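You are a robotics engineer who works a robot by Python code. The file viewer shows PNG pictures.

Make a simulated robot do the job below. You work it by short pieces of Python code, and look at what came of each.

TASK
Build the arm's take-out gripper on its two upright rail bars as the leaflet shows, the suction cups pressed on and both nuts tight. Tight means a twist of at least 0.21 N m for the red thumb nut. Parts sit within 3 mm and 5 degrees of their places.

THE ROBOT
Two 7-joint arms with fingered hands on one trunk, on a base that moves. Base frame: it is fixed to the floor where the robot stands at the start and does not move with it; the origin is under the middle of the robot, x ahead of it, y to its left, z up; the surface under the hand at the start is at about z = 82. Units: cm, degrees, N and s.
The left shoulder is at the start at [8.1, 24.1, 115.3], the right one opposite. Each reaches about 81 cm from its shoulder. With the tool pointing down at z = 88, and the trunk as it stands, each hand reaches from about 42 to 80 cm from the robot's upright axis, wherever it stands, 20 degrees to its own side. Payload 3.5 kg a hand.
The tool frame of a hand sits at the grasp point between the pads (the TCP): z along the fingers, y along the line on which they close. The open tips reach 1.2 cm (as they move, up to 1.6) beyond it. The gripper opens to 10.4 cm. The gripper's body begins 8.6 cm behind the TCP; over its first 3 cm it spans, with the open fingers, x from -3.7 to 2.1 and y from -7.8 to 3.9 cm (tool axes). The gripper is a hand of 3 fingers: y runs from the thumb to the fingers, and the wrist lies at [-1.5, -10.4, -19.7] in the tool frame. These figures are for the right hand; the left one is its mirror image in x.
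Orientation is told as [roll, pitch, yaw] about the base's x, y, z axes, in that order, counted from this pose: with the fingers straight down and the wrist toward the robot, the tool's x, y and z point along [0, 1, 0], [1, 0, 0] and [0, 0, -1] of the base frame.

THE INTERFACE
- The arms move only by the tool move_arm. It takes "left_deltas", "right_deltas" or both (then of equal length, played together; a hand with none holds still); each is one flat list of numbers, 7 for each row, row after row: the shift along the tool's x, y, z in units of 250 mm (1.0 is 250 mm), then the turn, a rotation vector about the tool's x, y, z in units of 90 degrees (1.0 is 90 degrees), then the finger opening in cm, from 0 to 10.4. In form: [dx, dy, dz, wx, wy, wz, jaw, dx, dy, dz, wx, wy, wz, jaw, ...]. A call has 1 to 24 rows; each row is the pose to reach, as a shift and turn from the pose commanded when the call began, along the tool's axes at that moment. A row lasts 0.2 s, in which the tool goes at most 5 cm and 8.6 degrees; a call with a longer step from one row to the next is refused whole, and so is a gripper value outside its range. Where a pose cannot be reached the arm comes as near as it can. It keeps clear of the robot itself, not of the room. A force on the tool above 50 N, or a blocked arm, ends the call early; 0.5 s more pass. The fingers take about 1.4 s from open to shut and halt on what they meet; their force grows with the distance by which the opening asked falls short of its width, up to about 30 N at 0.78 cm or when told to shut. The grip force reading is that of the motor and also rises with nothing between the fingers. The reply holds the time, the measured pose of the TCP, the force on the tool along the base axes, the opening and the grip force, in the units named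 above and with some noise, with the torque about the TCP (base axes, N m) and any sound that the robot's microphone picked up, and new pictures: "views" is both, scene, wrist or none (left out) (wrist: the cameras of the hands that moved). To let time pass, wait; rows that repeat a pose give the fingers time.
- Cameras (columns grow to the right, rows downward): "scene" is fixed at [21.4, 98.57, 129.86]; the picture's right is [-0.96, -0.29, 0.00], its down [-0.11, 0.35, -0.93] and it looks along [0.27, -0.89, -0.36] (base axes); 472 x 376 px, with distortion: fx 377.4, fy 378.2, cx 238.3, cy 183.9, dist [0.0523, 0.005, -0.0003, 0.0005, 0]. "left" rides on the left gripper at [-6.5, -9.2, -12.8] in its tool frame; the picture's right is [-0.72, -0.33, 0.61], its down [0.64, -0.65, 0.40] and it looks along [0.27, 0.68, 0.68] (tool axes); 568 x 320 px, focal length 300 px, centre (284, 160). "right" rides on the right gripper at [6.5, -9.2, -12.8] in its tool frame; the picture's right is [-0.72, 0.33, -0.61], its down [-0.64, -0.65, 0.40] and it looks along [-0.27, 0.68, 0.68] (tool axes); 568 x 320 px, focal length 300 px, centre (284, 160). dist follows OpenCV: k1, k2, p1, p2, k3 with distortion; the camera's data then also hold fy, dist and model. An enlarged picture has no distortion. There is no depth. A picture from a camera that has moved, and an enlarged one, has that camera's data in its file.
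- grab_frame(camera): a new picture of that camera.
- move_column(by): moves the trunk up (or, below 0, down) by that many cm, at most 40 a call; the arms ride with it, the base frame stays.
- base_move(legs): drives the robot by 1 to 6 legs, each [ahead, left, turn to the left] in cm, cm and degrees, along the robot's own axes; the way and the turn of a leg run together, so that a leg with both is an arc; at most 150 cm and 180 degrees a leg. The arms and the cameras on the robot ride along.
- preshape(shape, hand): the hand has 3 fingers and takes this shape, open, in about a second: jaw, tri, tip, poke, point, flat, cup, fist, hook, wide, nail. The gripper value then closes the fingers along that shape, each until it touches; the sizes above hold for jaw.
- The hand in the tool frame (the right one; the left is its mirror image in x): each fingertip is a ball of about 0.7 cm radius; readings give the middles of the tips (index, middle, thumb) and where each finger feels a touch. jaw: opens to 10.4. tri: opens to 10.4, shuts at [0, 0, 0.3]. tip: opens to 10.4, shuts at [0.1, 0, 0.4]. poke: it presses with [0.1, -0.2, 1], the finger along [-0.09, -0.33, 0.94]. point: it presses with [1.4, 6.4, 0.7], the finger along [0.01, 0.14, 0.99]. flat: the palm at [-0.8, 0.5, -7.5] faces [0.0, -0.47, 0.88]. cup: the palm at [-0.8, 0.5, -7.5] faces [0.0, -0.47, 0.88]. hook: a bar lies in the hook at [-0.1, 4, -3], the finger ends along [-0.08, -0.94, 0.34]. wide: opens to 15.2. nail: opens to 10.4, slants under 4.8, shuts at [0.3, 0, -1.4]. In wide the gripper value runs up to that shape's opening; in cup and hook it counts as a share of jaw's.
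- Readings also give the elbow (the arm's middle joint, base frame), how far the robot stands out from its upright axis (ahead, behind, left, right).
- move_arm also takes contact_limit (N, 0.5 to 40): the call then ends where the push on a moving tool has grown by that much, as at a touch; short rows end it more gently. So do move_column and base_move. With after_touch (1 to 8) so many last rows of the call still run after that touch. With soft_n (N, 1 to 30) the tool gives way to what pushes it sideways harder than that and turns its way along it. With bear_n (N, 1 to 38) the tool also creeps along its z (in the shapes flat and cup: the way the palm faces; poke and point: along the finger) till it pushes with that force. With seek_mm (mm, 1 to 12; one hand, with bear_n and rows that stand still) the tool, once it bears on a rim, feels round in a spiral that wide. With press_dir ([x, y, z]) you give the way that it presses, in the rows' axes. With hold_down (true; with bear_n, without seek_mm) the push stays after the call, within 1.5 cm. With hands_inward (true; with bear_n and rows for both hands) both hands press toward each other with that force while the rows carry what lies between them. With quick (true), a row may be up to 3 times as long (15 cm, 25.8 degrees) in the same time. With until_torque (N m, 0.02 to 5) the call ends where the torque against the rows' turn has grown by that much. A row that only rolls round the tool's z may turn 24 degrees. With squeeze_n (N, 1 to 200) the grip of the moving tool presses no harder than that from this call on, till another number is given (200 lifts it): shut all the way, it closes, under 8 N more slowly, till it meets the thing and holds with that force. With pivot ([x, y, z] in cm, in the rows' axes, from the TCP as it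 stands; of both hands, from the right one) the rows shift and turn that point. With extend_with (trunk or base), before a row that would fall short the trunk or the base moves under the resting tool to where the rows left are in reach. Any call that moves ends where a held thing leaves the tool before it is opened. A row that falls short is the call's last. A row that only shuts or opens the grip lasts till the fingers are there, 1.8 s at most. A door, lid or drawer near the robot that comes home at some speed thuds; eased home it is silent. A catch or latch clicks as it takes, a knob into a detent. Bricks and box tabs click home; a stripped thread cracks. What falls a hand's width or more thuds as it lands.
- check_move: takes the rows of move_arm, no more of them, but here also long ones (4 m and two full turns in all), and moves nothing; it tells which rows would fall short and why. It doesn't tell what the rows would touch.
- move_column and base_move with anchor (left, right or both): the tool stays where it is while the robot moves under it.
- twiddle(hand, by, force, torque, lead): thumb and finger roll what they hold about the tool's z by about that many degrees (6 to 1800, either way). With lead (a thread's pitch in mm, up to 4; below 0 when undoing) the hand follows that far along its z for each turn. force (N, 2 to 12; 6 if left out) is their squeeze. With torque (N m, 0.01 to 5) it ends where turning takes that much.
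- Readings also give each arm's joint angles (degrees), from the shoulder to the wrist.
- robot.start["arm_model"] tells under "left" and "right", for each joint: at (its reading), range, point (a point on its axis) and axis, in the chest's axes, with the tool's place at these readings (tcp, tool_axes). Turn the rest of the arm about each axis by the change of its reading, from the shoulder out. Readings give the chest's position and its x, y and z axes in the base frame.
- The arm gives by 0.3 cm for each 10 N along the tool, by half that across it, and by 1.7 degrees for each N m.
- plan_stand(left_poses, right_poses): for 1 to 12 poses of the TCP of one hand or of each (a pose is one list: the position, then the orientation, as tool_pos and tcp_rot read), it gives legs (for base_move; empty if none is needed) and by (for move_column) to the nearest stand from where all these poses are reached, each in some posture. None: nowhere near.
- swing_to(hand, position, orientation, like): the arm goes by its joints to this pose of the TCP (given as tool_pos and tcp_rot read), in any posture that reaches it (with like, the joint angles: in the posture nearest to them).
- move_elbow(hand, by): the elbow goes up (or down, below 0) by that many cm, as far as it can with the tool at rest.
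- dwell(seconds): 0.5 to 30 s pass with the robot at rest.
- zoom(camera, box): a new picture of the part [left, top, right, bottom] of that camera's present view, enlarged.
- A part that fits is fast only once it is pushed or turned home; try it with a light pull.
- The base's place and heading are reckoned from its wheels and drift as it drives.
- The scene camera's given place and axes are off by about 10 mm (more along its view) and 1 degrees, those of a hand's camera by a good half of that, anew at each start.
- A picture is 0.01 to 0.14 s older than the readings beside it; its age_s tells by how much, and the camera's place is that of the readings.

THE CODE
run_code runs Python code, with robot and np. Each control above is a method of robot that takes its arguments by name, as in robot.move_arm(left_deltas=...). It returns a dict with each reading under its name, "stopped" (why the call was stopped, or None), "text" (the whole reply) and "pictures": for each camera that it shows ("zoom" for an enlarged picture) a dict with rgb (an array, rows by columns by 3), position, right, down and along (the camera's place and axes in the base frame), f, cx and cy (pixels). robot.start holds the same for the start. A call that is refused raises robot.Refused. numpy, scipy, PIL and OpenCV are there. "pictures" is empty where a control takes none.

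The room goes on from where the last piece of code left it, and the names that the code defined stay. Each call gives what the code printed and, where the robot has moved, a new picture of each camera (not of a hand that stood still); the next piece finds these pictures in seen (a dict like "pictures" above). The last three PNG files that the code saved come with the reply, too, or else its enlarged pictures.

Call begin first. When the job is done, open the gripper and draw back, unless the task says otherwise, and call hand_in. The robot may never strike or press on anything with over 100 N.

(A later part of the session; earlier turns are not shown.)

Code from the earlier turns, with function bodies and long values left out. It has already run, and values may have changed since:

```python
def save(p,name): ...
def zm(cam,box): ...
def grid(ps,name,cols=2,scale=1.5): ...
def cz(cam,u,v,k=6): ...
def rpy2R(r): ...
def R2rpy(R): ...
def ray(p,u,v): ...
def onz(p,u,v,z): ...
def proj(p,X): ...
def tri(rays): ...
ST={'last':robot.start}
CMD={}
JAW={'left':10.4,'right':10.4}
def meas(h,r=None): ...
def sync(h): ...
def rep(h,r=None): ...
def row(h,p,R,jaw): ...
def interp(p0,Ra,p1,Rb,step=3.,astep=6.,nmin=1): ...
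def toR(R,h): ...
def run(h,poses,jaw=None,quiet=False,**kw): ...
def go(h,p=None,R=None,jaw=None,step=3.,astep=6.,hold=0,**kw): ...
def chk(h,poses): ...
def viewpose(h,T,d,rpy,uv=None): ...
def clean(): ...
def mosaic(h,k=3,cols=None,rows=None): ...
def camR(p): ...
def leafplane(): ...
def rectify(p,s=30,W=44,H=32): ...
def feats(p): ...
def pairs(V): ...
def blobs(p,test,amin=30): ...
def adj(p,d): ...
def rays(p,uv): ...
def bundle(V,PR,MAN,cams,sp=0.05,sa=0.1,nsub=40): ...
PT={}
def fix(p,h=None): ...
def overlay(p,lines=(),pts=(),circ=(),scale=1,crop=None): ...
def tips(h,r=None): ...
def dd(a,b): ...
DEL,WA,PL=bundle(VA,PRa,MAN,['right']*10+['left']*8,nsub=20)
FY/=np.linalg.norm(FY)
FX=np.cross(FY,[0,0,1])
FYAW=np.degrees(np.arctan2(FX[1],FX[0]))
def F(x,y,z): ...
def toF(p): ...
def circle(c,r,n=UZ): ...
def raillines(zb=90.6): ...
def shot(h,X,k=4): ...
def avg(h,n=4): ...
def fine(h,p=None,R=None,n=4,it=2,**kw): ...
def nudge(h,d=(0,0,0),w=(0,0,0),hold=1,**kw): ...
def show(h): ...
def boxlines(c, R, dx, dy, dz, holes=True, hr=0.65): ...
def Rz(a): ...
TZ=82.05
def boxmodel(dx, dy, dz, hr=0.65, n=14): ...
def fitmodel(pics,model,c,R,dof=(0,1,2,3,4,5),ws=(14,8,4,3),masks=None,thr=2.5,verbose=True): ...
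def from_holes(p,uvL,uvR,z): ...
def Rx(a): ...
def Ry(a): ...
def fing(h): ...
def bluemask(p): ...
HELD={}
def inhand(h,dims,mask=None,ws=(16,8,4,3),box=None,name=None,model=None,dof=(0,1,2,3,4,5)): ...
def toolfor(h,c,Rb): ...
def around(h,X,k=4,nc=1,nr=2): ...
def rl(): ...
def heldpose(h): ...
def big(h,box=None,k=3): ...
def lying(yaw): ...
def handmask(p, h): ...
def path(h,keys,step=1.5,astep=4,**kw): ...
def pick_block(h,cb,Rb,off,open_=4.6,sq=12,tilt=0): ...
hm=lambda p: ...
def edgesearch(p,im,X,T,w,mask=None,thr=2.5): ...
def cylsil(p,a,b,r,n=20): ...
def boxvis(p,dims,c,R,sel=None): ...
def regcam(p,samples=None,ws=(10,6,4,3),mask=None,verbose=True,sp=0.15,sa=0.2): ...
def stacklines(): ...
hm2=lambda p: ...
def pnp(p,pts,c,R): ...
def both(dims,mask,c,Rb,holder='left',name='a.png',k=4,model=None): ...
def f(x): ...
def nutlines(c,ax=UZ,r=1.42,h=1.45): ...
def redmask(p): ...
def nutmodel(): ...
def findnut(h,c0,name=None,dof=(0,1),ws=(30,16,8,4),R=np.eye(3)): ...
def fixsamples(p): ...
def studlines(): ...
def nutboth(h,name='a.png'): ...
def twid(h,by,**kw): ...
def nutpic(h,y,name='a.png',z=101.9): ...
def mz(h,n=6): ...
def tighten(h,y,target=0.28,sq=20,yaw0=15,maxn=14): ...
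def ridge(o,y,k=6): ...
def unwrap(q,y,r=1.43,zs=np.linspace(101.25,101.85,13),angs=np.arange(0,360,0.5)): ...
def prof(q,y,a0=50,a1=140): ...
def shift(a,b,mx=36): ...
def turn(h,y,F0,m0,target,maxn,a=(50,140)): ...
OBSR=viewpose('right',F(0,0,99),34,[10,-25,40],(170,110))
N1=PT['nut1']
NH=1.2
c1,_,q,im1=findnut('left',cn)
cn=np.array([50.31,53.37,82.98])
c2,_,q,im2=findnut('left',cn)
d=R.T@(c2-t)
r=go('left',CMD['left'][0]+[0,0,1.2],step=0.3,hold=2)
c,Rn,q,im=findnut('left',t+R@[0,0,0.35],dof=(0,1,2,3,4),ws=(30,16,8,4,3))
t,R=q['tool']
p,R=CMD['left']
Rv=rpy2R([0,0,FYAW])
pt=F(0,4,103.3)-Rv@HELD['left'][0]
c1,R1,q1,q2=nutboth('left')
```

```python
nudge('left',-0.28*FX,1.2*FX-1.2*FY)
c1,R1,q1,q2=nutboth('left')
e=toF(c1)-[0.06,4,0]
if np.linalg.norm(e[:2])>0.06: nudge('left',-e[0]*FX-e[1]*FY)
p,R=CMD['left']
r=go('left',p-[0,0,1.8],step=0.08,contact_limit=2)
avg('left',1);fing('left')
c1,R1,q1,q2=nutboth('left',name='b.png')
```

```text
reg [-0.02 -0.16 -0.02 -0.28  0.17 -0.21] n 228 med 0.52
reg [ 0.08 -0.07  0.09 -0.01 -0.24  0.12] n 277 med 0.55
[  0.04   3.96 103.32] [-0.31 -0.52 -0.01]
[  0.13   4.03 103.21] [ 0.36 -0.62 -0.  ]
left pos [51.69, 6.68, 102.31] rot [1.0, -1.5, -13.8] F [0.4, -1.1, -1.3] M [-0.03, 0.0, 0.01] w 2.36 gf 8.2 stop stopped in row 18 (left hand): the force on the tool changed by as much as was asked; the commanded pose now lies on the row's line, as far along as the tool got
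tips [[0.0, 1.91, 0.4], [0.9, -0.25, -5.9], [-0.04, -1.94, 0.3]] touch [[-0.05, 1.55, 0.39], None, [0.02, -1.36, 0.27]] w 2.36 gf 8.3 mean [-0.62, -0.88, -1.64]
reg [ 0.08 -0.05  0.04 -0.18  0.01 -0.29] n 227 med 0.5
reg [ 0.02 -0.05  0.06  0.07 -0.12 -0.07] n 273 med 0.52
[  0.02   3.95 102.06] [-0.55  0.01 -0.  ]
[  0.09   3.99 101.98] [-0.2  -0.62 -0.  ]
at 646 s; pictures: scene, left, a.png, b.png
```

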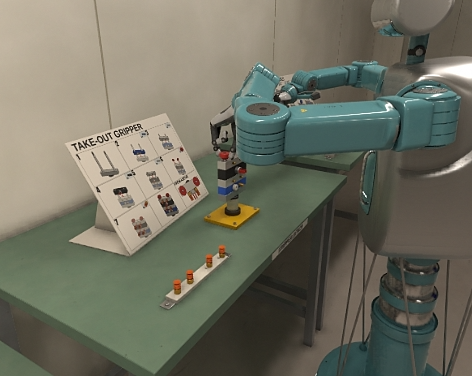

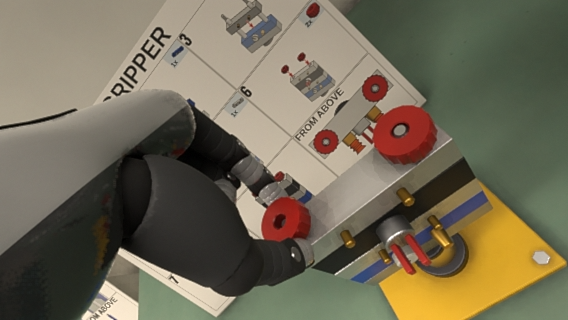

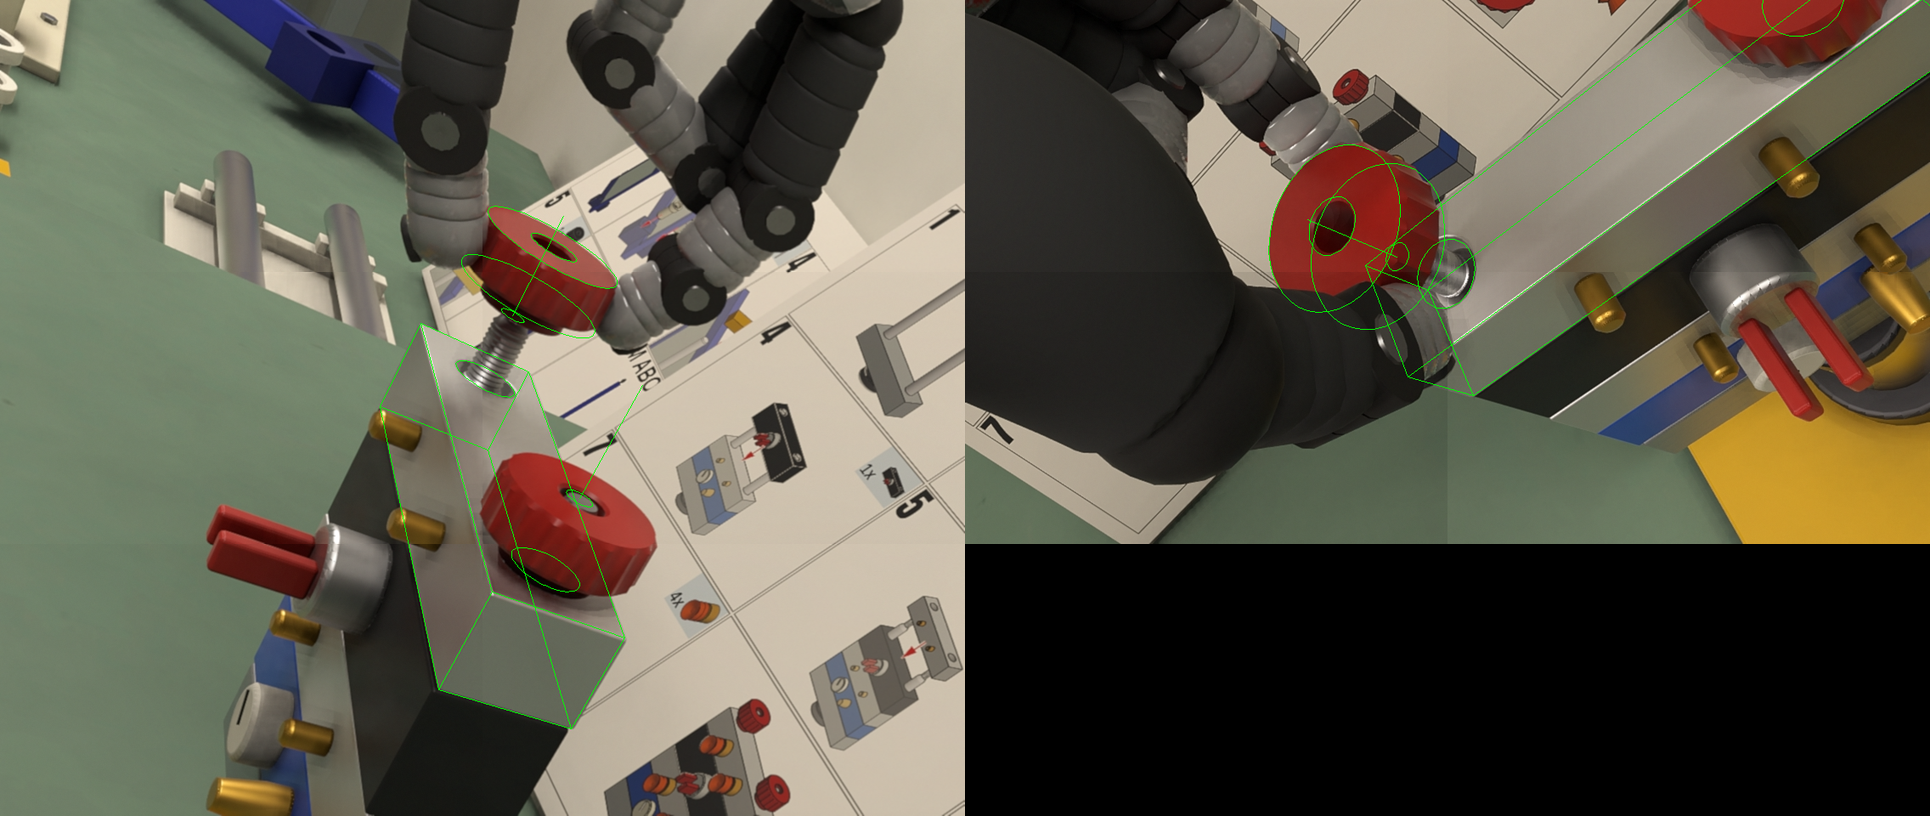

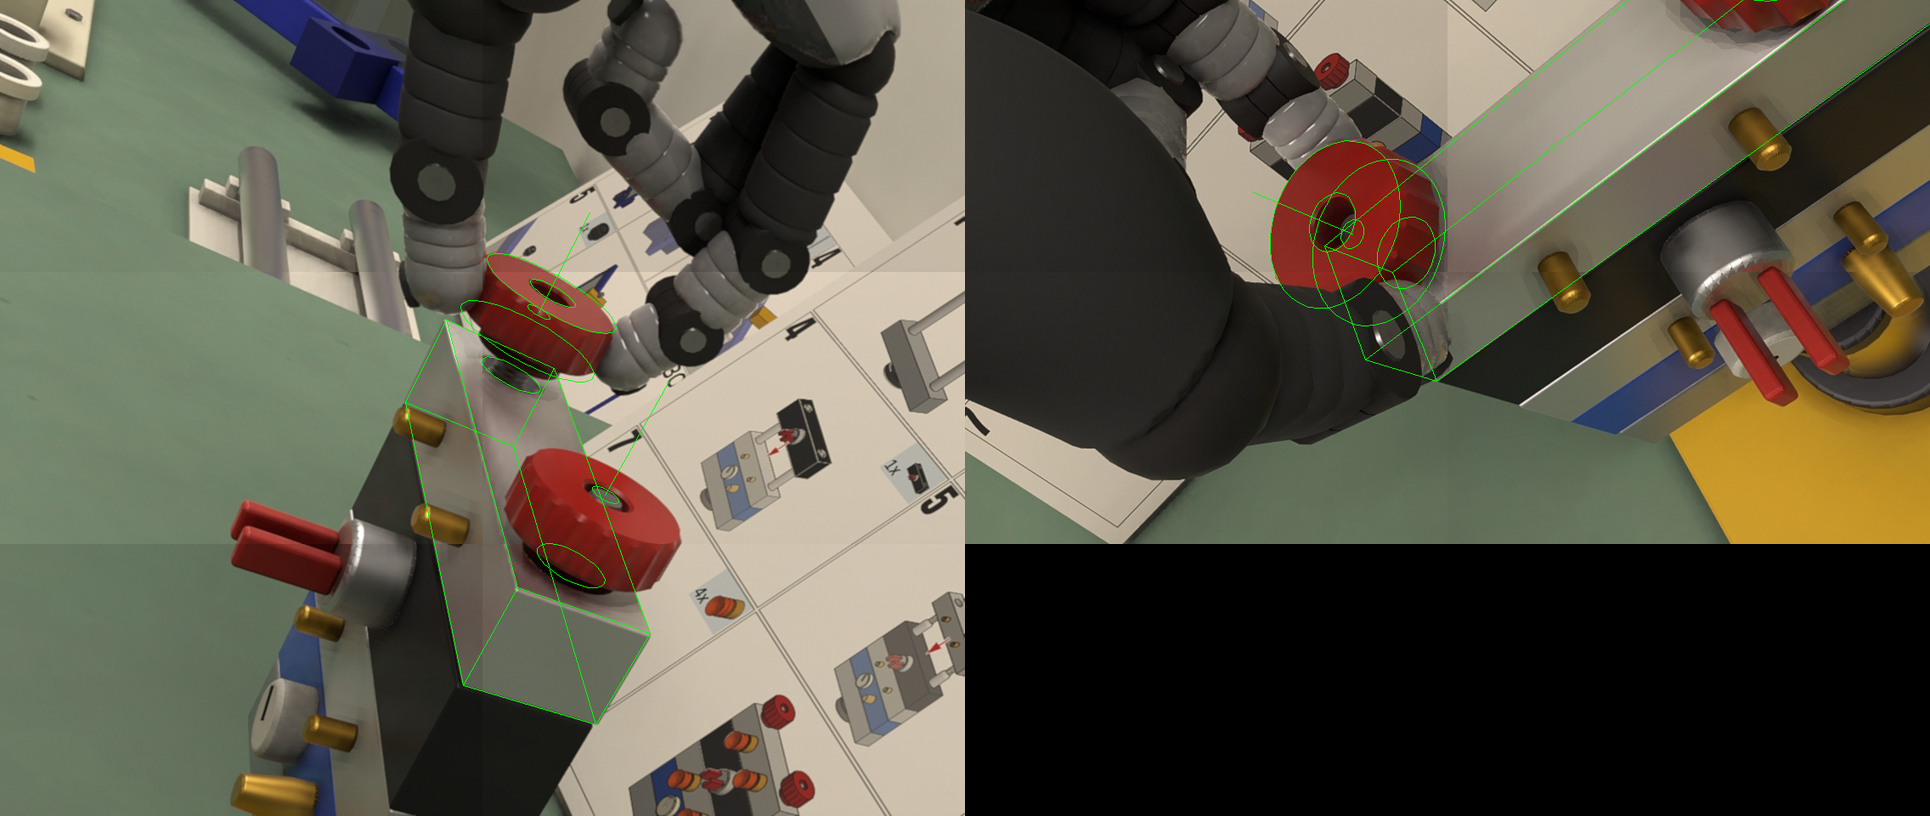

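```python
nudge('left',(0,0,-0.06))
r=twid('left',360,force=6,torque=0.1,lead=1.25)
c1=nutpic('left',4,z=101.8)
```

```text
['fingers rolled: 359.0', 'strokes: 11']
left pos [51.56, 6.63, 102.24] rot [1.0, -1.4, -13.8] F [0.1, 0.7, -0.4] M [0.03, 0.01, 0.0] w 3.32 gf 0.0 stop None
tips [[0.02, 2.41, 0.42], [0.89, -0.26, -5.1], [-0.06, -2.34, 0.22]] touch None w 3.32 gf 0.0 mean None
nut [  0.18   4.3  101.69] [ 0.36 -0.62  0.  ] top 102.29
at 669 s; pictures: scene, left, a.png
```

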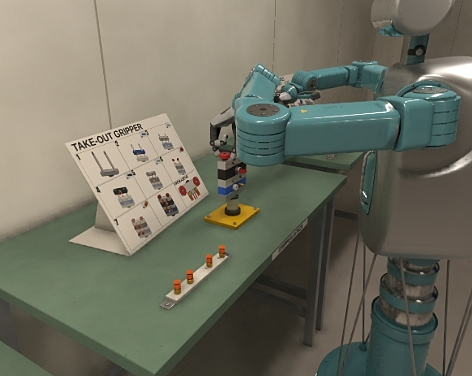

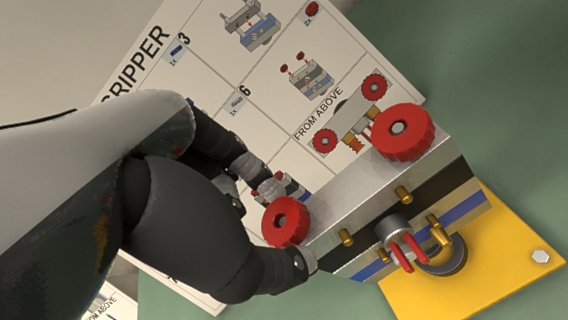

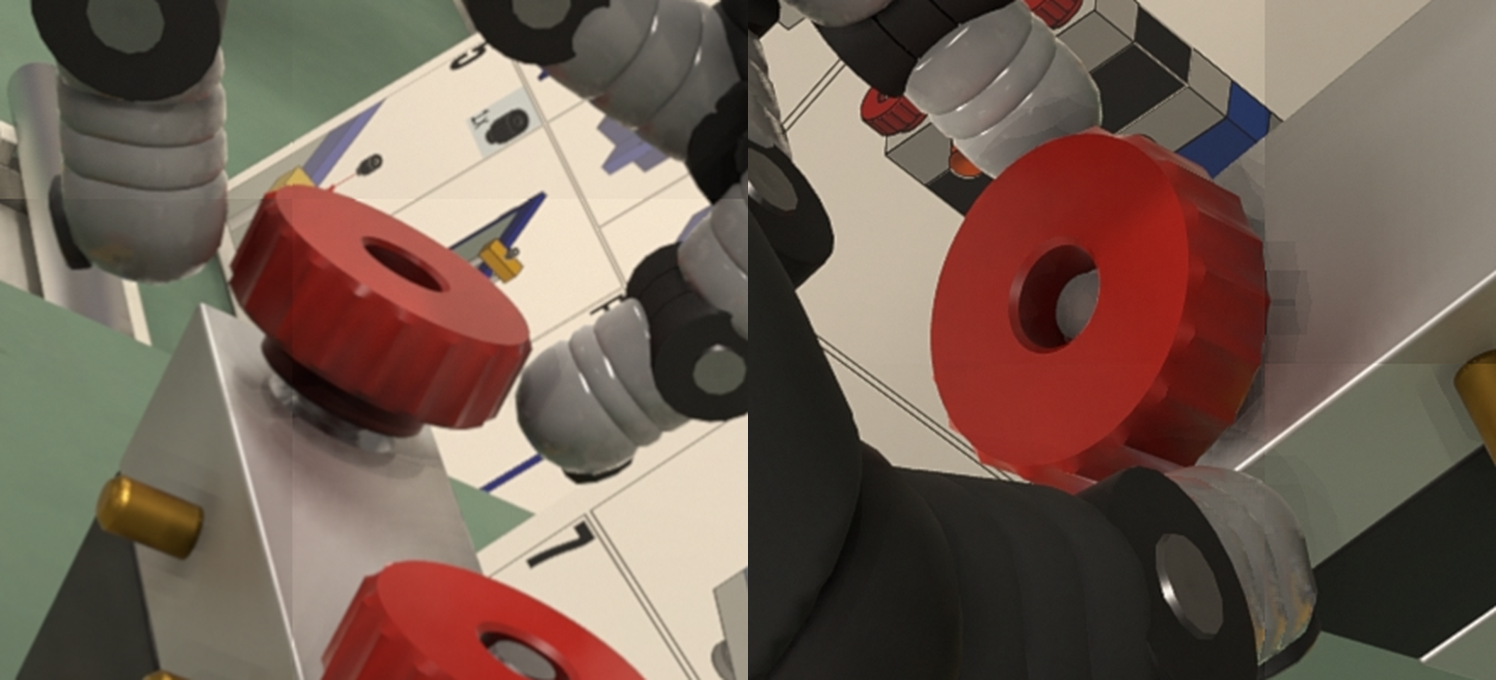

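```python
nudge('left',(0.08,0.03,-0.05))
r=twid('left',1080,force=6,torque=0.1,lead=1.25)
c1=nutpic('left',4,z=101.5)
```

```text
['fingers rolled: 908.0', 'strokes: 25', 'stopped: the twist at the wrist rose to the torque asked for']
left pos [51.82, 6.85, 102.08] rot [2.0, 0.0, -72.0] F [-0.1, 0.5, -0.7] M [-0.02, -0.04, -0.01] w 3.68 gf 0.0 stop the twist at the wrist rose to the torque asked for
tips [[-0.03, 2.59, 0.35], [0.98, -0.4, -4.71], [-0.03, -2.7, 0.31]] touch None w 3.68 gf 0.0 mean [0.04, 0.04, -0.06]
nut [  0.02   3.95 101.49] [-0.08  0.48 -0.  ] top 102.09
at 736 s; pictures: scene, left, a.png
```

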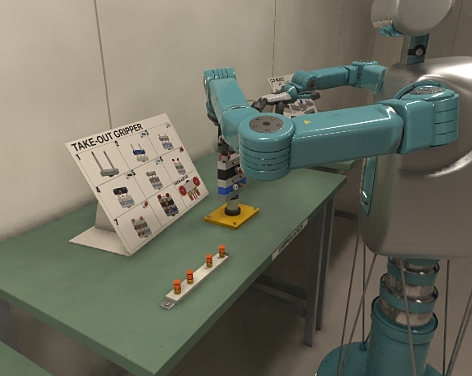

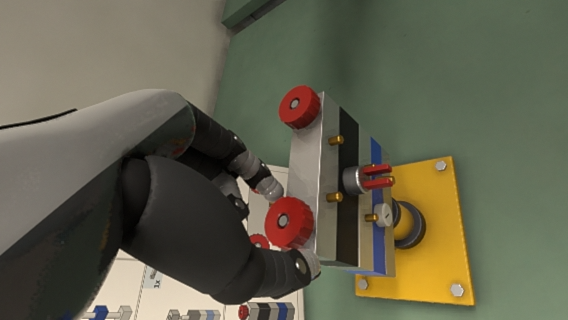

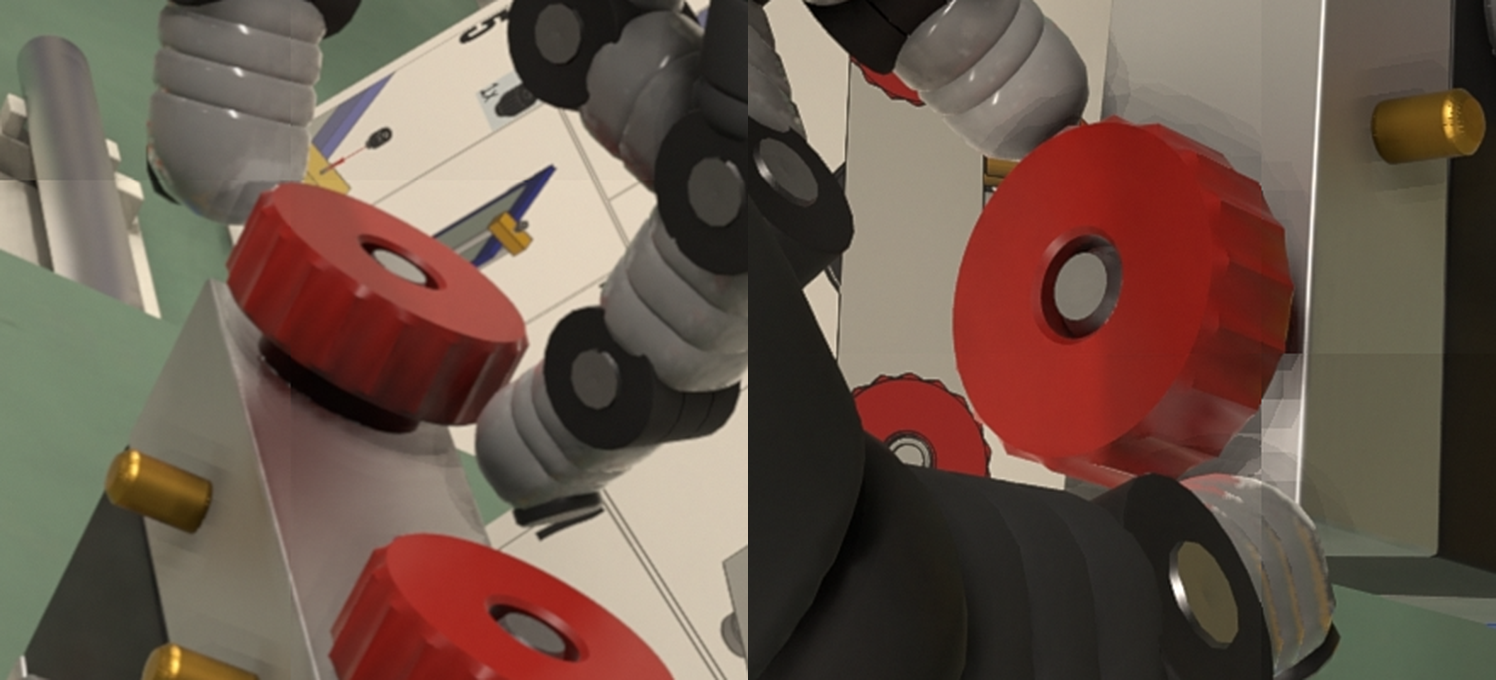

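```python
def turn(h,y,F0,m0,target,maxn,a=None):
    a=a or ((50,140) if h=='right' else (205,300))
    o='left' if h=='right' else 'right'
    ax=F(0,y,101.93);pr=None;tot=0;best=0
    for i in range(maxn):
        avg(h,8);f=ST['F']-F0;r_=(meas(h)[0]-ax)/100;m=ST['M'][2]-m0+np.cross(r_,f)[2];best=max(best,m)
        pn=prof(ridge(o,y),y,*a);s=shift(pr,pn) if pr is not None else (0,1);pr=pn;tot+=s[0]
        th=ST['last'][h+'_fingertips'][2]
        print(i,'torque',round(m,3),'F',f,'yaw',ST['last'][h+'_tcp_rot'][2],'gf',ST['last'][h+'_gripper_force'],'thumb',th,'nut moved',s[0],float(s[1]),tot)
        if m>target or abs(th[0])>0.32 or np.linalg.norm(f)>7: break
        d=np.clip(0.02*f,-0.06,0.06)*(np.abs(f)>1)
        r=nudge(h,d,w=(0,0,-3 if m<target-0.06 else -2),hold=1)
        ex=[l for l in r['text'].split('\n') if not l.startswith(('left','right','trunk','robot x','stands','chest','clock'))]
        if ex: print(ex)
        if r['stopped']: break
    clean();return F0,m0
go('left',jaw=4.4,hold=1)
p,R=CMD['left'];go('left',p+[0,0,4],step=0.7)
go('left',F(0,4,106),[0,0,FYAW+15],astep=6)
r=robot.preshape(shape='tri',hand='left');ST['last']=r;JAW['left']=10.4
go('left',jaw=4.4,hold=3);fing('left')
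Z_=tighten('left',4,target=0.28,sq=23,yaw0=18,maxn=16)
go('left',jaw=4.4,hold=3);sync('left')
save(ridge('right',4),'a.png')
```

```text
left pos [51.83, 6.85, 102.08] rot [2.0, 0.0, -72.0] F [0.3, 0.4, -0.4] M [-0.03, -0.01, -0.03] w 4.23 gf 0.1 stop None
left pos [51.74, 6.88, 106.05] rot [2.0, 0.0, -72.0] F [0.7, -0.8, -0.8] M [-0.01, 0.03, -0.02] w 4.23 gf 0.0 stop None
left pos [51.7, 6.69, 106.01] rot [-0.1, 0.0, 1.1] F [0.6, 0.1, 0.4] M [0.03, 0.0, 0.01] w 4.23 gf 0.0 stop None
left pos [51.68, 6.67, 106.02] rot [-0.1, 0.1, 1.0] F [-0.7, -0.6, 0.3] M [-0.04, 0.02, -0.01] w 4.41 gf 0.1 stop None
tips [[-0.95, 2.88, 0.38], [0.84, 2.93, 0.37], [-0.06, -3.02, 0.36]] touch None w 4.41 gf 0.1 mean [0.22, -0.02, -0.12]
fine err [-0.05  0.1  -0.11] [-0.1  -0.01 -0.09] sd [0. 0. 0.] F [ 0.3 -0.9 -0.2]
left pos [51.7, 6.77, 101.88] rot [-0.1, -0.1, 3.7] F [0.3, -0.2, 0.3] M [-0.01, -0.01, 0.01] w 4.41 gf 0.2 stop None
zero [-0.23 -0.12  0.16] 0.004999999999999999
left pos [51.69, 6.79, 101.83] rot [-0.1, -0.1, 3.7] F [0.3, 0.1, 0.1] M [-0.04, -0.02, 0.02] w 2.07 gf 23.3 stop None
tips [[-1.0, 1.61, 0.45], [0.91, 1.68, 0.45], [-0.04, -1.88, 0.2]] touch [[-0.78, 1.42, 0.37], [0.76, 1.49, 0.4], [-0.02, -1.35, 0.19]] w 2.07 gf 23.3 mean [0.36, 0.29, 0.02]
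0 torque -0.082 F [0.49 1.19 0.08] yaw 3.4 gf 22.9 thumb [0.0, -1.88, 0.29] nut moved 0 1.0 0
1 torque -0.06 F [ 0.53 -0.78 -0.15] yaw 0.5 gf 22.8 thumb [-0.12, -1.92, 0.28] nut moved -0.5 0.9 -0.5
2 torque 0.058 F [ 0.57 -1.11 -0.02] yaw -2.2 gf 23.3 thumb [0.01, -1.97, 0.27] nut moved -1.0 0.83 -1.5
3 torque 0.146 F [ 0.57 -0.24  0.41] yaw -5.1 gf 22.7 thumb [0.01, -1.97, 0.27] nut moved -1.0 0.77 -2.5
4 torque 0.126 F [0.62 0.44 0.03] yaw -8.2 gf 23.1 thumb [-0.03, -1.9, 0.4] nut moved -2.5 0.97 -5.0
5 torque 0.162 F [2.68 1.05 0.04] yaw -10.9 gf 23.2 thumb [-0.05, -1.88, 0.24] nut moved -0.75 0.98 -5.75
6 torque 0.169 F [ 0.72  0.21 -0.24] yaw -13.9 gf 22.8 thumb [-0.13, -1.89, 0.29] nut moved -2.75 0.98 -8.5
7 torque 0.157 F [-0.66  0.15 -0.3 ] yaw -17.1 gf 23.0 thumb [-0.07, -1.89, 0.31] nut moved -4.0 0.97 -12.5
8 torque 0.128 F [0.8  0.82 0.31] yaw -19.9 gf 23.0 thumb [-0.11, -1.98, 0.36] nut moved 0.0 0.99 -12.5
9 torque 0.219 F [1.39 1.57 0.11] yaw -23.0 gf 23.1 thumb [0.15, -1.88, 0.3] nut moved -4.25 0.95 -16.75
10 torque 0.234 F [ 0.58  0.05 -0.16] yaw -25.8 gf 22.8 thumb [0.02, -1.92, 0.32] nut moved -0.5 0.98 -17.25
11 torque 0.2 F [-0.26  0.3  -0.05] yaw -28.0 gf 22.6 thumb [0.02, -1.92, 0.32] nut moved -2.5 0.97 -19.75
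12 torque 0.197 F [ 0.35  0.64 -0.35] yaw -31.0 gf 23.4 thumb [0.03, -1.89, 0.33] nut moved -3.75 0.97 -23.5
13 torque 0.172 F [-0.   -0.75 -0.01] yaw -34.0 gf 24.0 thumb [0.03, -1.89, 0.33] nut moved -3.25 0.97 -26.75
14 torque 0.218 F [ 0.14 -0.01 -0.25] yaw -37.2 gf 23.2 thumb [-0.15, -1.96, 0.21] nut moved -0.75 0.99 -27.5
15 torque 0.23 F [-0.56 -0.3   0.03] yaw -39.7 gf 23.4 thumb [0.0, -1.9, 0.27] nut moved -3.5 0.97 -31.0
left pos [51.68, 6.87, 101.75] rot [0.0, -0.1, -42.4] F [0.3, -0.7, 0.5] M [0.02, 0.0, 0.02] w 4.34 gf 0.0 stop None
at 830 s; pictures: scene, left, a.png
```

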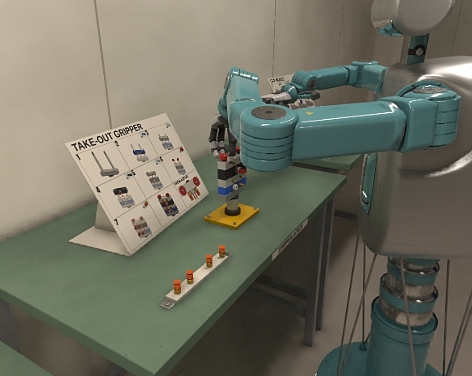

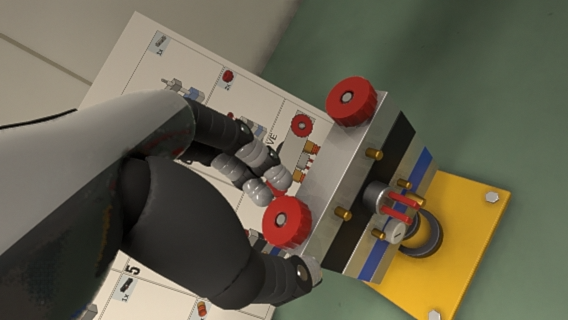

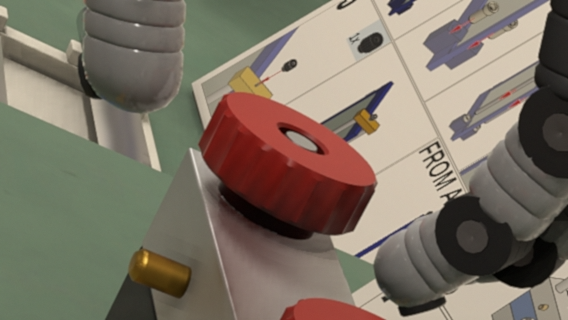

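```python
Z_=tighten('left',4,target=0.29,sq=24,yaw0=18,maxn=16)
go('left',jaw=4.4,hold=3);sync('left')
save(ridge('right',4),'a.png')
```

```text
fine err [-0.1   0.08 -0.04] [ 0.11 -0.09 -0.09] sd [0. 0. 0.] F [-0.1  0.9 -0.7]
left pos [51.6, 6.77, 101.97] rot [0.1, -0.1, 3.7] F [0.3, 0.6, -0.5] M [0.01, -0.02, -0.02] w 4.34 gf 0.0 stop None
zero [ 0.12 -0.35  0.1 ] -0.014999999999999998
left pos [51.79, 6.77, 101.91] rot [-0.1, -0.1, 3.6] F [2.6, -1.2, 0.7] M [-0.03, -0.1, -0.09] w 1.92 gf 24.2 stop None
tips [[-0.94, 1.68, 0.41], [1.0, 1.68, 0.44], [0.1, -1.87, 0.23]] touch [[-0.62, 1.42, 0.33], [0.79, 1.35, 0.41], [0.02, -1.32, 0.33]] w 1.92 gf 24.2 mean [1.65, -0.24, -0.03]
0 torque -0.049 F [ 3.02 -0.35 -0.19] yaw 3.7 gf 23.6 thumb [0.1, -1.87, 0.23] nut moved 0 1.0 0
1 torque 0.012 F [2.49 1.2  0.07] yaw 1.1 gf 24.4 thumb [-0.01, -1.96, 0.25] nut moved -0.25 0.94 -0.25
2 torque 0.071 F [ 1.26  0.08 -0.1 ] yaw -1.8 gf 24.0 thumb [0.01, -1.87, 0.2] nut moved -1.25 0.64 -1.5
3 torque 0.196 F [ 0.11  0.84 -0.15] yaw -4.9 gf 24.5 thumb [0.05, -2.01, 0.3] nut moved -1.75 0.66 -3.25
4 torque 0.256 F [ 0.22  1.91 -0.31] yaw -7.5 gf 23.3 thumb [0.05, -2.01, 0.3] nut moved -1.5 0.95 -4.75
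5 torque 0.233 F [ 1.97  1.9  -0.12] yaw -9.6 gf 24.2 thumb [0.08, -1.99, 0.3] nut moved 0.25 1.0 -4.5
6 torque 0.26 F [-0.02  2.85  0.35] yaw -11.7 gf 24.3 thumb [-0.04, -1.92, 0.36] nut moved -1.0 0.99 -5.5
7 torque 0.252 F [-0.3  -0.12 -0.14] yaw -13.7 gf 24.2 thumb [-0.02, -2.03, 0.3] nut moved -1.75 0.99 -7.25
8 torque 0.28 F [ 0.8  -2.42 -0.03] yaw -15.5 gf 23.9 thumb [0.01, -1.91, 0.35] nut moved -1.25 0.99 -8.5
9 torque 0.292 F [-0.38 -1.16  0.12] yaw -17.5 gf 24.2 thumb [0.12, -1.82, 0.33] nut moved -2.75 0.98 -11.25
left pos [51.9, 6.91, 101.85] rot [-0.1, -0.1, -18.1] F [0.4, -0.1, 0.4] M [0.0, 0.02, -0.03] w 4.3 gf 0.1 stop None
at 889 s; pictures: scene, left, a.png
```

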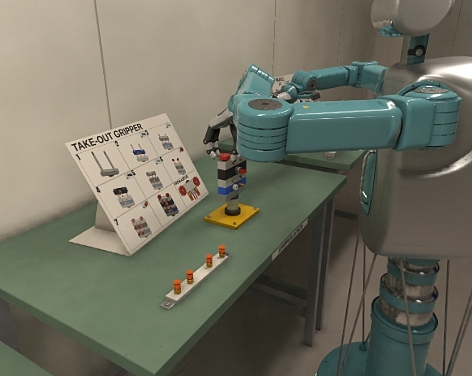

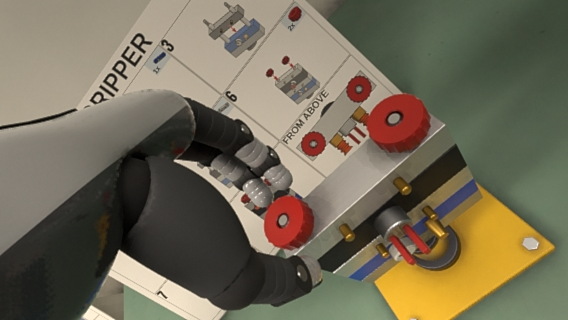

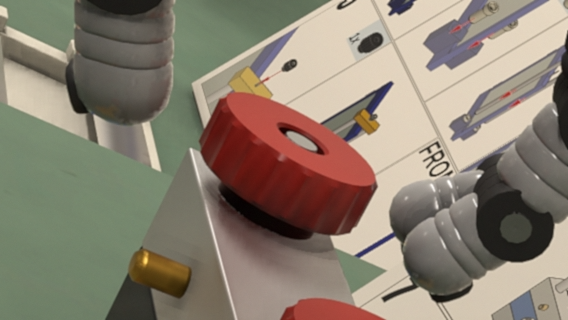

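```python
p,R=CMD['left'];go('left',p+[0,0,3.5],step=0.7)
go('left',F(0,-4,105.5),[0,0,FYAW+15],astep=6,step=2)
Z_=tighten('left',-4,target=0.295,sq=24,yaw0=15,maxn=14)
go('left',jaw=4.4,hold=3);sync('left')
save(ridge('right',-4),'a.png')
```

```text
left pos [51.78, 6.81, 105.44] rot [0.1, 0.0, -18.1] F [-0.4, 0.0, -0.5] M [0.0, -0.01, -0.02] w 4.3 gf 0.0 stop None
left pos [49.55, -1.14, 105.52] rot [0.5, 0.4, 0.9] F [0.0, -0.2, 0.1] M [-0.02, -0.04, -0.02] w 4.3 gf 0.1 stop None
fine err [-0.04  0.19  0.  ] [-0.1   0.2  -0.09] sd [0. 0. 0.] F [0.3 0.2 0.4]
left pos [49.7, -1.13, 101.93] rot [-0.1, 0.2, 0.7] F [0.1, 0.0, 0.2] M [0.01, 0.0, -0.01] w 4.3 gf 0.0 stop None
zero [ 0.11 -0.06 -0.02] -0.00375
left pos [49.69, -1.11, 101.92] rot [-0.1, 0.2, 0.8] F [-1.0, -0.3, -0.1] M [0.0, -0.05, 0.04] w 2.3 gf 17.3 stop None
tips [[-0.9, 1.73, 0.4], [0.92, 1.81, 0.4], [-0.02, -1.8, 0.29]] touch [[-0.78, 1.3, 0.42], [0.68, 1.36, 0.33], [0.08, -1.36, 0.28]] w 2.3 gf 17.3 mean [-0.22, -0.01, -0.04]
0 torque 0.044 F [-0.74  0.05  0.04] yaw 0.9 gf 23.8 thumb [0.01, -1.79, 0.33] nut moved 0 1.0 0
1 torque 0.121 F [-0.45 -0.85  0.11] yaw -2.2 gf 23.1 thumb [0.01, -1.79, 0.33] nut moved -1.0 0.87 -1.0
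2 torque 0.162 F [-1.71 -2.49  0.07] yaw -5.0 gf 23.9 thumb [0.06, -1.9, 0.34] nut moved -1.0 0.95 -2.0
3 torque 0.196 F [-1.32 -1.9   0.06] yaw -7.8 gf 24.4 thumb [0.03, -1.81, 0.25] nut moved -0.25 0.99 -2.25
4 torque 0.221 F [-0.49 -1.94  0.01] yaw -10.9 gf 23.9 thumb [0.66, -1.84, 0.23] nut moved 0.0 0.74 -2.25
left pos [49.68, -1.15, 101.97] rot [-0.1, 0.0, -11.3] F [0.2, -0.2, 0.4] M [0.02, 0.04, 0.02] w 4.32 gf 0.0 stop None
at 926 s; pictures: scene, left, a.png
```

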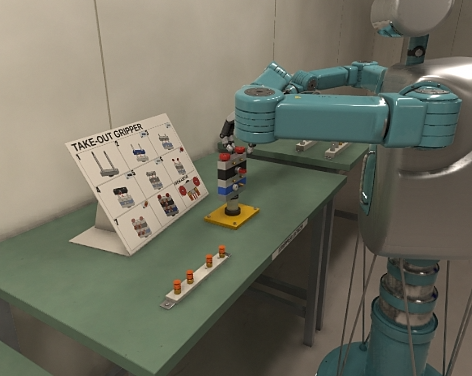

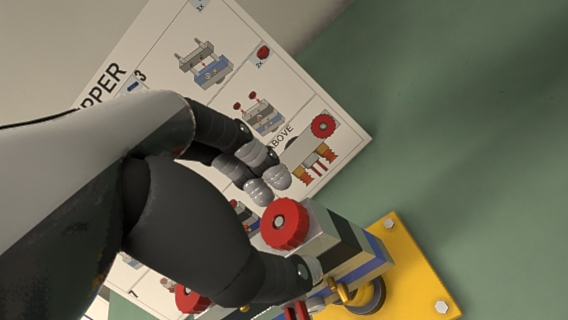

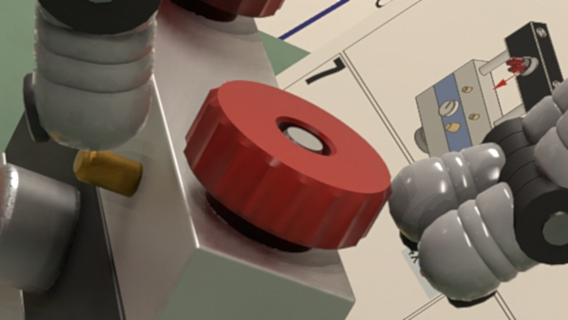

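```python
Z_=tighten('left',-4,target=0.29,sq=24,yaw0=7,maxn=14)
go('left',jaw=4.4,hold=3);sync('left')
save(ridge('right',-4),'a.png')
```

```text
fine err [0.1  0.01 0.06] [-0.1   0.01  0.21] sd [0. 0. 0.] F [ 0.4 -0.1  0.7]
left pos [49.87, -0.96, 101.9] rot [-0.2, -0.1, -7.4] F [0.3, 0.1, -0.5] M [-0.05, -0.02, 0.01] w 4.32 gf 0.0 stop None
zero [-0.04  0.19 -0.  ] 0.0037499999999999994
left pos [49.78, -1.18, 101.88] rot [-0.2, -0.2, -7.5] F [0.4, -2.4, 1.1] M [-0.05, -0.04, -0.05] w 2.07 gf 17.1 stop None
tips [[-1.0, 1.57, 0.41], [0.91, 1.6, 0.46], [-0.12, -2.0, 0.34]] touch [[-0.6, 1.24, 0.34], [0.81, 1.31, 0.43], [0.08, -1.63, 0.27]] w 2.07 gf 17.1 mean [0.7, -0.53, 0.35]
0 torque -0.023 F [ 0.39 -1.74  0.28] yaw -7.5 gf 16.4 thumb [-0.02, -2.08, 0.28] nut moved 0 1.0 0
1 torque 0.011 F [ 0.56  0.04 -0.15] yaw -10.4 gf 16.4 thumb [-0.02, -2.08, 0.28] nut moved 0.25 0.98 0.25
2 torque 0.063 F [0.9  1.38 0.26] yaw -13.2 gf 23.9 thumb [-0.03, -2.16, 0.36] nut moved -0.25 0.98 0.0
3 torque 0.106 F [2.16 1.54 0.38] yaw -16.1 gf 23.7 thumb [0.06, -2.03, 0.3] nut moved -0.25 0.99 -0.25
4 torque 0.103 F [-0.54 -0.5   0.45] yaw -18.9 gf 23.6 thumb [0.0, -1.97, 0.24] nut moved 0.5 0.99 0.25
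5 torque 0.168 F [-1.11 -0.77 -0.1 ] yaw -22.0 gf 24.2 thumb [0.03, -2.02, 0.32] nut moved -0.5 0.97 -0.25
6 torque 0.241 F [-0.28  0.57 -0.14] yaw -25.1 gf 24.6 thumb [0.32, -2.0, 0.28] nut moved -5.5 0.93 -5.75
7 torque 0.098 F [1.28 2.81 0.41] yaw -27.2 gf 24.3 thumb [0.13, -2.07, 0.15] nut moved -0.25 0.99 -6.0
8 torque 0.108 F [-0.35  2.73 -0.12] yaw -29.9 gf 23.8 thumb [-0.06, -2.07, 0.29] nut moved 0.5 0.99 -5.5
9 torque 0.215 F [ 2.14  1.96 -0.06] yaw -33.1 gf 24.3 thumb [-0.06, -2.0, 0.26] nut moved -0.75 0.99 -6.25
10 torque 0.242 F [-1.56 -0.42  0.06] yaw -35.7 gf 23.8 thumb [-0.03, -2.02, 0.3] nut moved -3.25 0.98 -9.5
11 torque 0.252 F [-1.2  -0.59  0.12] yaw -37.7 gf 24.0 thumb [-0.03, -2.02, 0.3] nut moved -1.75 0.99 -11.25
12 torque 0.112 F [ 3.77 -1.08  0.18] yaw -40.1 gf 23.1 thumb [0.8, -1.2, 0.03] nut moved -7.25 0.81 -18.5
DEVIATION 0.65 0.6
clock: 998.8
left_tool_pos: [50.27, -0.47, 102.05]
left_tcp_rot: [0.5, -0.4, -40.1]
left_contact_force: [0.1, -0.2, 0.4]
left_mean force: [3.05, 3.46, 0.78]
left_moment: [0.01, 0.0, -0.01]
left_grip_width: 4.45
left_gripper_force: 0.1
left_shape: tri
left_fingertips: [[-0.93, 2.9, 0.4], [0.9, 2.72, 0.32], [-0.06, -3.0, 0.29]]
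left_joint angles: [96.7, 24.5, -80.3, 105.6, 65.6, -71.0, 43.0]
left_elbow: [35.84, 34.0, 117.32]
right_tool_pos: [46.76, -16.54, 104.73]
right_tcp_rot: [10.2, -25.3, 39.7]
right_contact_force: [-0.2, -1.3, -0.1]
right_mean force: [0.0, 0.18, -0.08]
right_moment: [0.01, 0.04, 0.02]
right_grip_width: 4.6
right_gripper_force: 0.1
right_shape: tri
right_fingertips: [[0.89, 2.98, 0.44], [-0.84, 2.98, 0.39], [-0.07, -3.07, 0.31]]
right_joint angles: [108.7, 75.2, -101.5, 129.5, 79.6, -24.6, 23.0]
right_elbow: [17.52, -52.41, 119.1]
left joints allow a turn about the tool's z of: [120.0, -140.0]
trunk travel left (down, up): [-27.4, 48.0]
robot x, y, heading: [0.28, 0.23, 0.1]
stands out: [56.3, 24.0, 40.0, 59.1]
chest position: [5.29, 0.09, 118.01]
chest axes: [[0.9889, 0.0, -0.1489], [0.0, 1.0, 0.0], [0.1489, 0.0, 0.9889]]
left pos [50.27, -0.47, 102.05] rot [0.5, -0.4, -40.1] F [0.1, -0.2, 0.4] M [0.01, 0.0, -0.01] w 4.45 gf 0.1 stop None
at 999 s; pictures: scene, left, a.png
```

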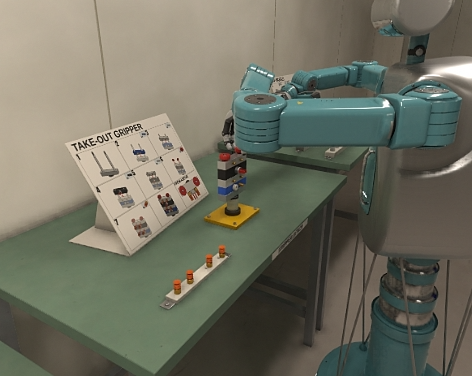

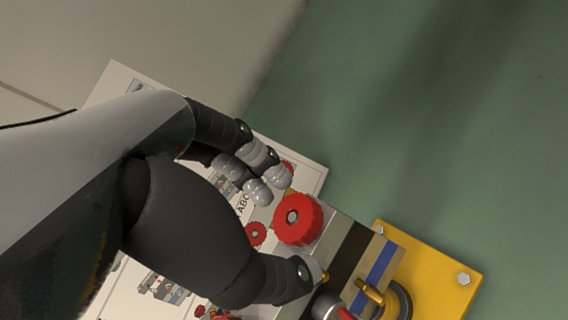

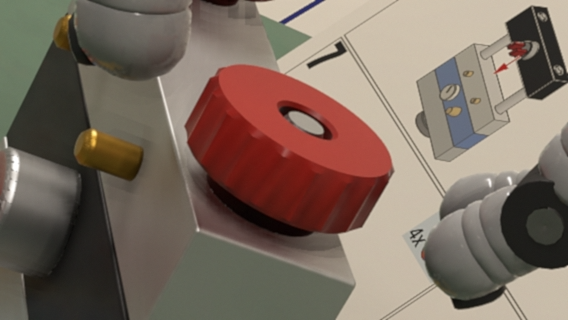

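```python
sync('left')
p,R=CMD['left'];go('left',p+[0,0,4.5],step=0.6,contact_limit=5)
go('left',[48,22,107],[0,0,-14],step=3)
VC=[]
C={i:PT['cup%d'%i] for i in(1,2,3,4)}
for T,d,rp,uv in[((C[3]+C[4])/2-[0,0,1.3],24,[0,-15,-20],(400,150)),((C[3]+C[4])/2-[0,0,1.3],24,[0,15,-60],(400,170))]:
    p,R=viewpose('left',T,d,rp,uv);t=chk('left',[(p,R)]).split('\n')[0];print(p,t)
    if t.startswith('every') and p[2]>89:
        go('left',p+[0,0,4],R,step=2.5);go('left',p,R,hold=1)
        VC.append(around('left',T,6,2,3))
for i,q in enumerate(VC): save(q,f'w{i}.png')
```

```text
DEVIATION 0.65 0.7
clock: 1001.0
left_tool_pos: [49.78, -0.9, 106.59]
left_tcp_rot: [0.0, -0.2, -40.6]
left_contact_force: [0.4, -0.6, 0.1]
left_moment: [0.03, 0.02, 0.01]
left_grip_width: 4.45
left_gripper_force: 0.0
left_shape: tri
left_fingertips: [[-0.93, 2.9, 0.4], [0.9, 2.72, 0.32], [-0.06, -3.0, 0.29]]
left_joint angles: [100.8, 23.2, -76.7, 103.9, 71.4, -74.9, 41.4]
left_elbow: [36.24, 33.33, 119.72]
right_tool_pos: [46.76, -16.54, 104.74]
right_tcp_rot: [10.2, -25.3, 39.7]
right_contact_force: [-0.5, -0.7, 0.5]
right_moment: [-0.03, -0.02, -0.01]
right_grip_width: 4.6
right_gripper_force: 0.0
right_shape: tri
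right_fingertips: [[0.89, 2.98, 0.44], [-0.84, 2.98, 0.39], [-0.07, -3.07, 0.31]]
right_joint angles: [108.7, 75.2, -101.5, 129.5, 79.6, -24.6, 23.0]
right_elbow: [17.52, -52.41, 119.1]
left joints allow a turn about the tool's z of: [110.0, -140.0]
trunk travel left (down, up): [-27.4, 48.0]
robot x, y, heading: [0.28, 0.23, 0.1]
stands out: [55.9, 24.0, 39.5, 59.1]
chest position: [5.28, 0.09, 118.01]
chest axes: [[0.9889, 0.0, -0.1488], [0.0, 1.0, 0.0], [0.1488, 0.0, 0.9889]]
left pos [49.78, -0.9, 106.59] rot [0.0, -0.2, -40.6] F [0.4, -0.6, 0.1] M [0.03, 0.02, 0.01] w 4.45 gf 0.0 stop None
left pos [47.84, 21.64, 106.86] rot [-0.2, 0.4, -14.2] F [0.0, -0.3, 0.0] M [0.02, 0.0, 0.04] w 4.45 gf 0.0 stop None
[44.09 37.15 90.41] every row is in reach
left pos [43.78, 36.93, 94.1] rot [-0.2, -14.7, -20.3] F [0.6, 0.1, 0.2] M [0.01, 0.02, 0.01] w 4.45 gf 0.0 stop None
left pos [43.83, 36.8, 90.29] rot [-0.1, -14.6, -20.3] F [0.2, 0.3, 0.1] M [-0.01, 0.0, -0.01] w 4.45 gf 0.0 stop None
[51.93 32.15 92.68] every row is in reach
DEVIATION 0.62 0.6
clock: 1009.5
left_tool_pos: [51.57, 31.73, 96.4]
left_tcp_rot: [-0.4, 15.0, -60.6]
left_contact_force: [-0.6, -0.6, 0.3]
left_moment: [-0.01, -0.05, 0.03]
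left_grip_width: 4.45
left_gripper_force: 0.1
left_shape: tri
left_fingertips: [[-0.93, 2.9, 0.4], [0.94, 2.89, 0.4], [-0.06, -3.0, 0.29]]
left_joint angles: [91.5, 59.0, -79.2, 89.9, 97.8, -75.9, -30.9]
left_elbow: [24.98, 48.54, 116.08]
right_tool_pos: [46.76, -16.53, 104.73]
right_tcp_rot: [10.2, -25.2, 39.7]
right_contact_force: [-0.6, -0.2, -0.1]
right_moment: [-0.03, 0.03, -0.01]
right_grip_width: 4.6
right_gripper_force: 0.1
right_shape: tri
right_fingertips: [[0.89, 2.98, 0.44], [-0.84, 2.98, 0.39], [-0.07, -3.07, 0.31]]
right_joint angles: [108.7, 75.2, -101.5, 129.5, 79.6, -24.6, 23.0]
right_elbow: [17.61, -52.49, 119.11]
left joints allow a turn about the tool's z of: [80.0, -210.0]
trunk travel left (down, up): [-27.4, 48.0]
robot x, y, heading: [0.28, 0.23, 0.1]
stands out: [56.8, 24.0, 55.1, 59.1]
chest position: [5.42, -0.0, 118.04]
chest axes: [[0.9889, 0.0, -0.1488], [0.0, 1.0, 0.0], [0.1488, 0.0, 0.9889]]
left pos [51.57, 31.73, 96.4] rot [-0.4, 15.0, -60.6] F [-0.6, -0.6, 0.3] M [-0.01, -0.05, 0.03] w 4.45 gf 0.1 stop None
DEVIATION 0.65 0.4
clock: 1011.1
left_tool_pos: [51.73, 31.55, 92.55]
left_tcp_rot: [-0.4, 14.9, -60.3]
left_contact_force: [-0.2, 1.1, 0.7]
left_moment: [-0.01, -0.01, 0.0]
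left_grip_width: 4.45
left_gripper_force: 0.1
left_shape: tri
left_fingertips: [[-0.93, 2.9, 0.4], [0.94, 2.89, 0.4], [-0.06, -3.0, 0.29]]
left_joint angles: [86.9, 58.8, -79.9, 89.6, 95.8, -71.3, -32.0]
left_elbow: [24.93, 48.6, 114.68]
right_tool_pos: [46.76, -16.53, 104.73]
right_tcp_rot: [10.2, -25.2, 39.7]
right_contact_force: [0.4, 0.5, 0.6]
right_moment: [-0.03, 0.01, -0.01]
right_grip_width: 4.6
right_gripper_force: 0.1
right_shape: tri
right_fingertips: [[0.89, 2.98, 0.44], [-0.84, 2.98, 0.39], [-0.07, -3.07, 0.31]]
right_joint angles: [108.7, 75.2, -101.5, 129.5, 79.6, -24.6, 23.0]
right_elbow: [17.61, -52.49, 119.11]
left joints allow a turn about the tool's z of: [90.0, -210.0]
trunk travel left (down, up): [-27.4, 48.0]
robot x, y, heading: [0.28, 0.23, 0.1]
stands out: [56.8, 24.0, 55.1, 59.1]
chest position: [5.42, -0.0, 118.04]
chest axes: [[0.9889, 0.0, -0.1488], [0.0, 1.0, 0.0], [0.1488, 0.0, 0.9889]]
left pos [51.73, 31.55, 92.55] rot [-0.4, 14.9, -60.3] F [-0.2, 1.1, 0.7] M [-0.01, -0.01, 0.0] w 4.45 gf 0.1 stop None
at 1011 s; pictures: scene, left, w0.png, w1.png
```

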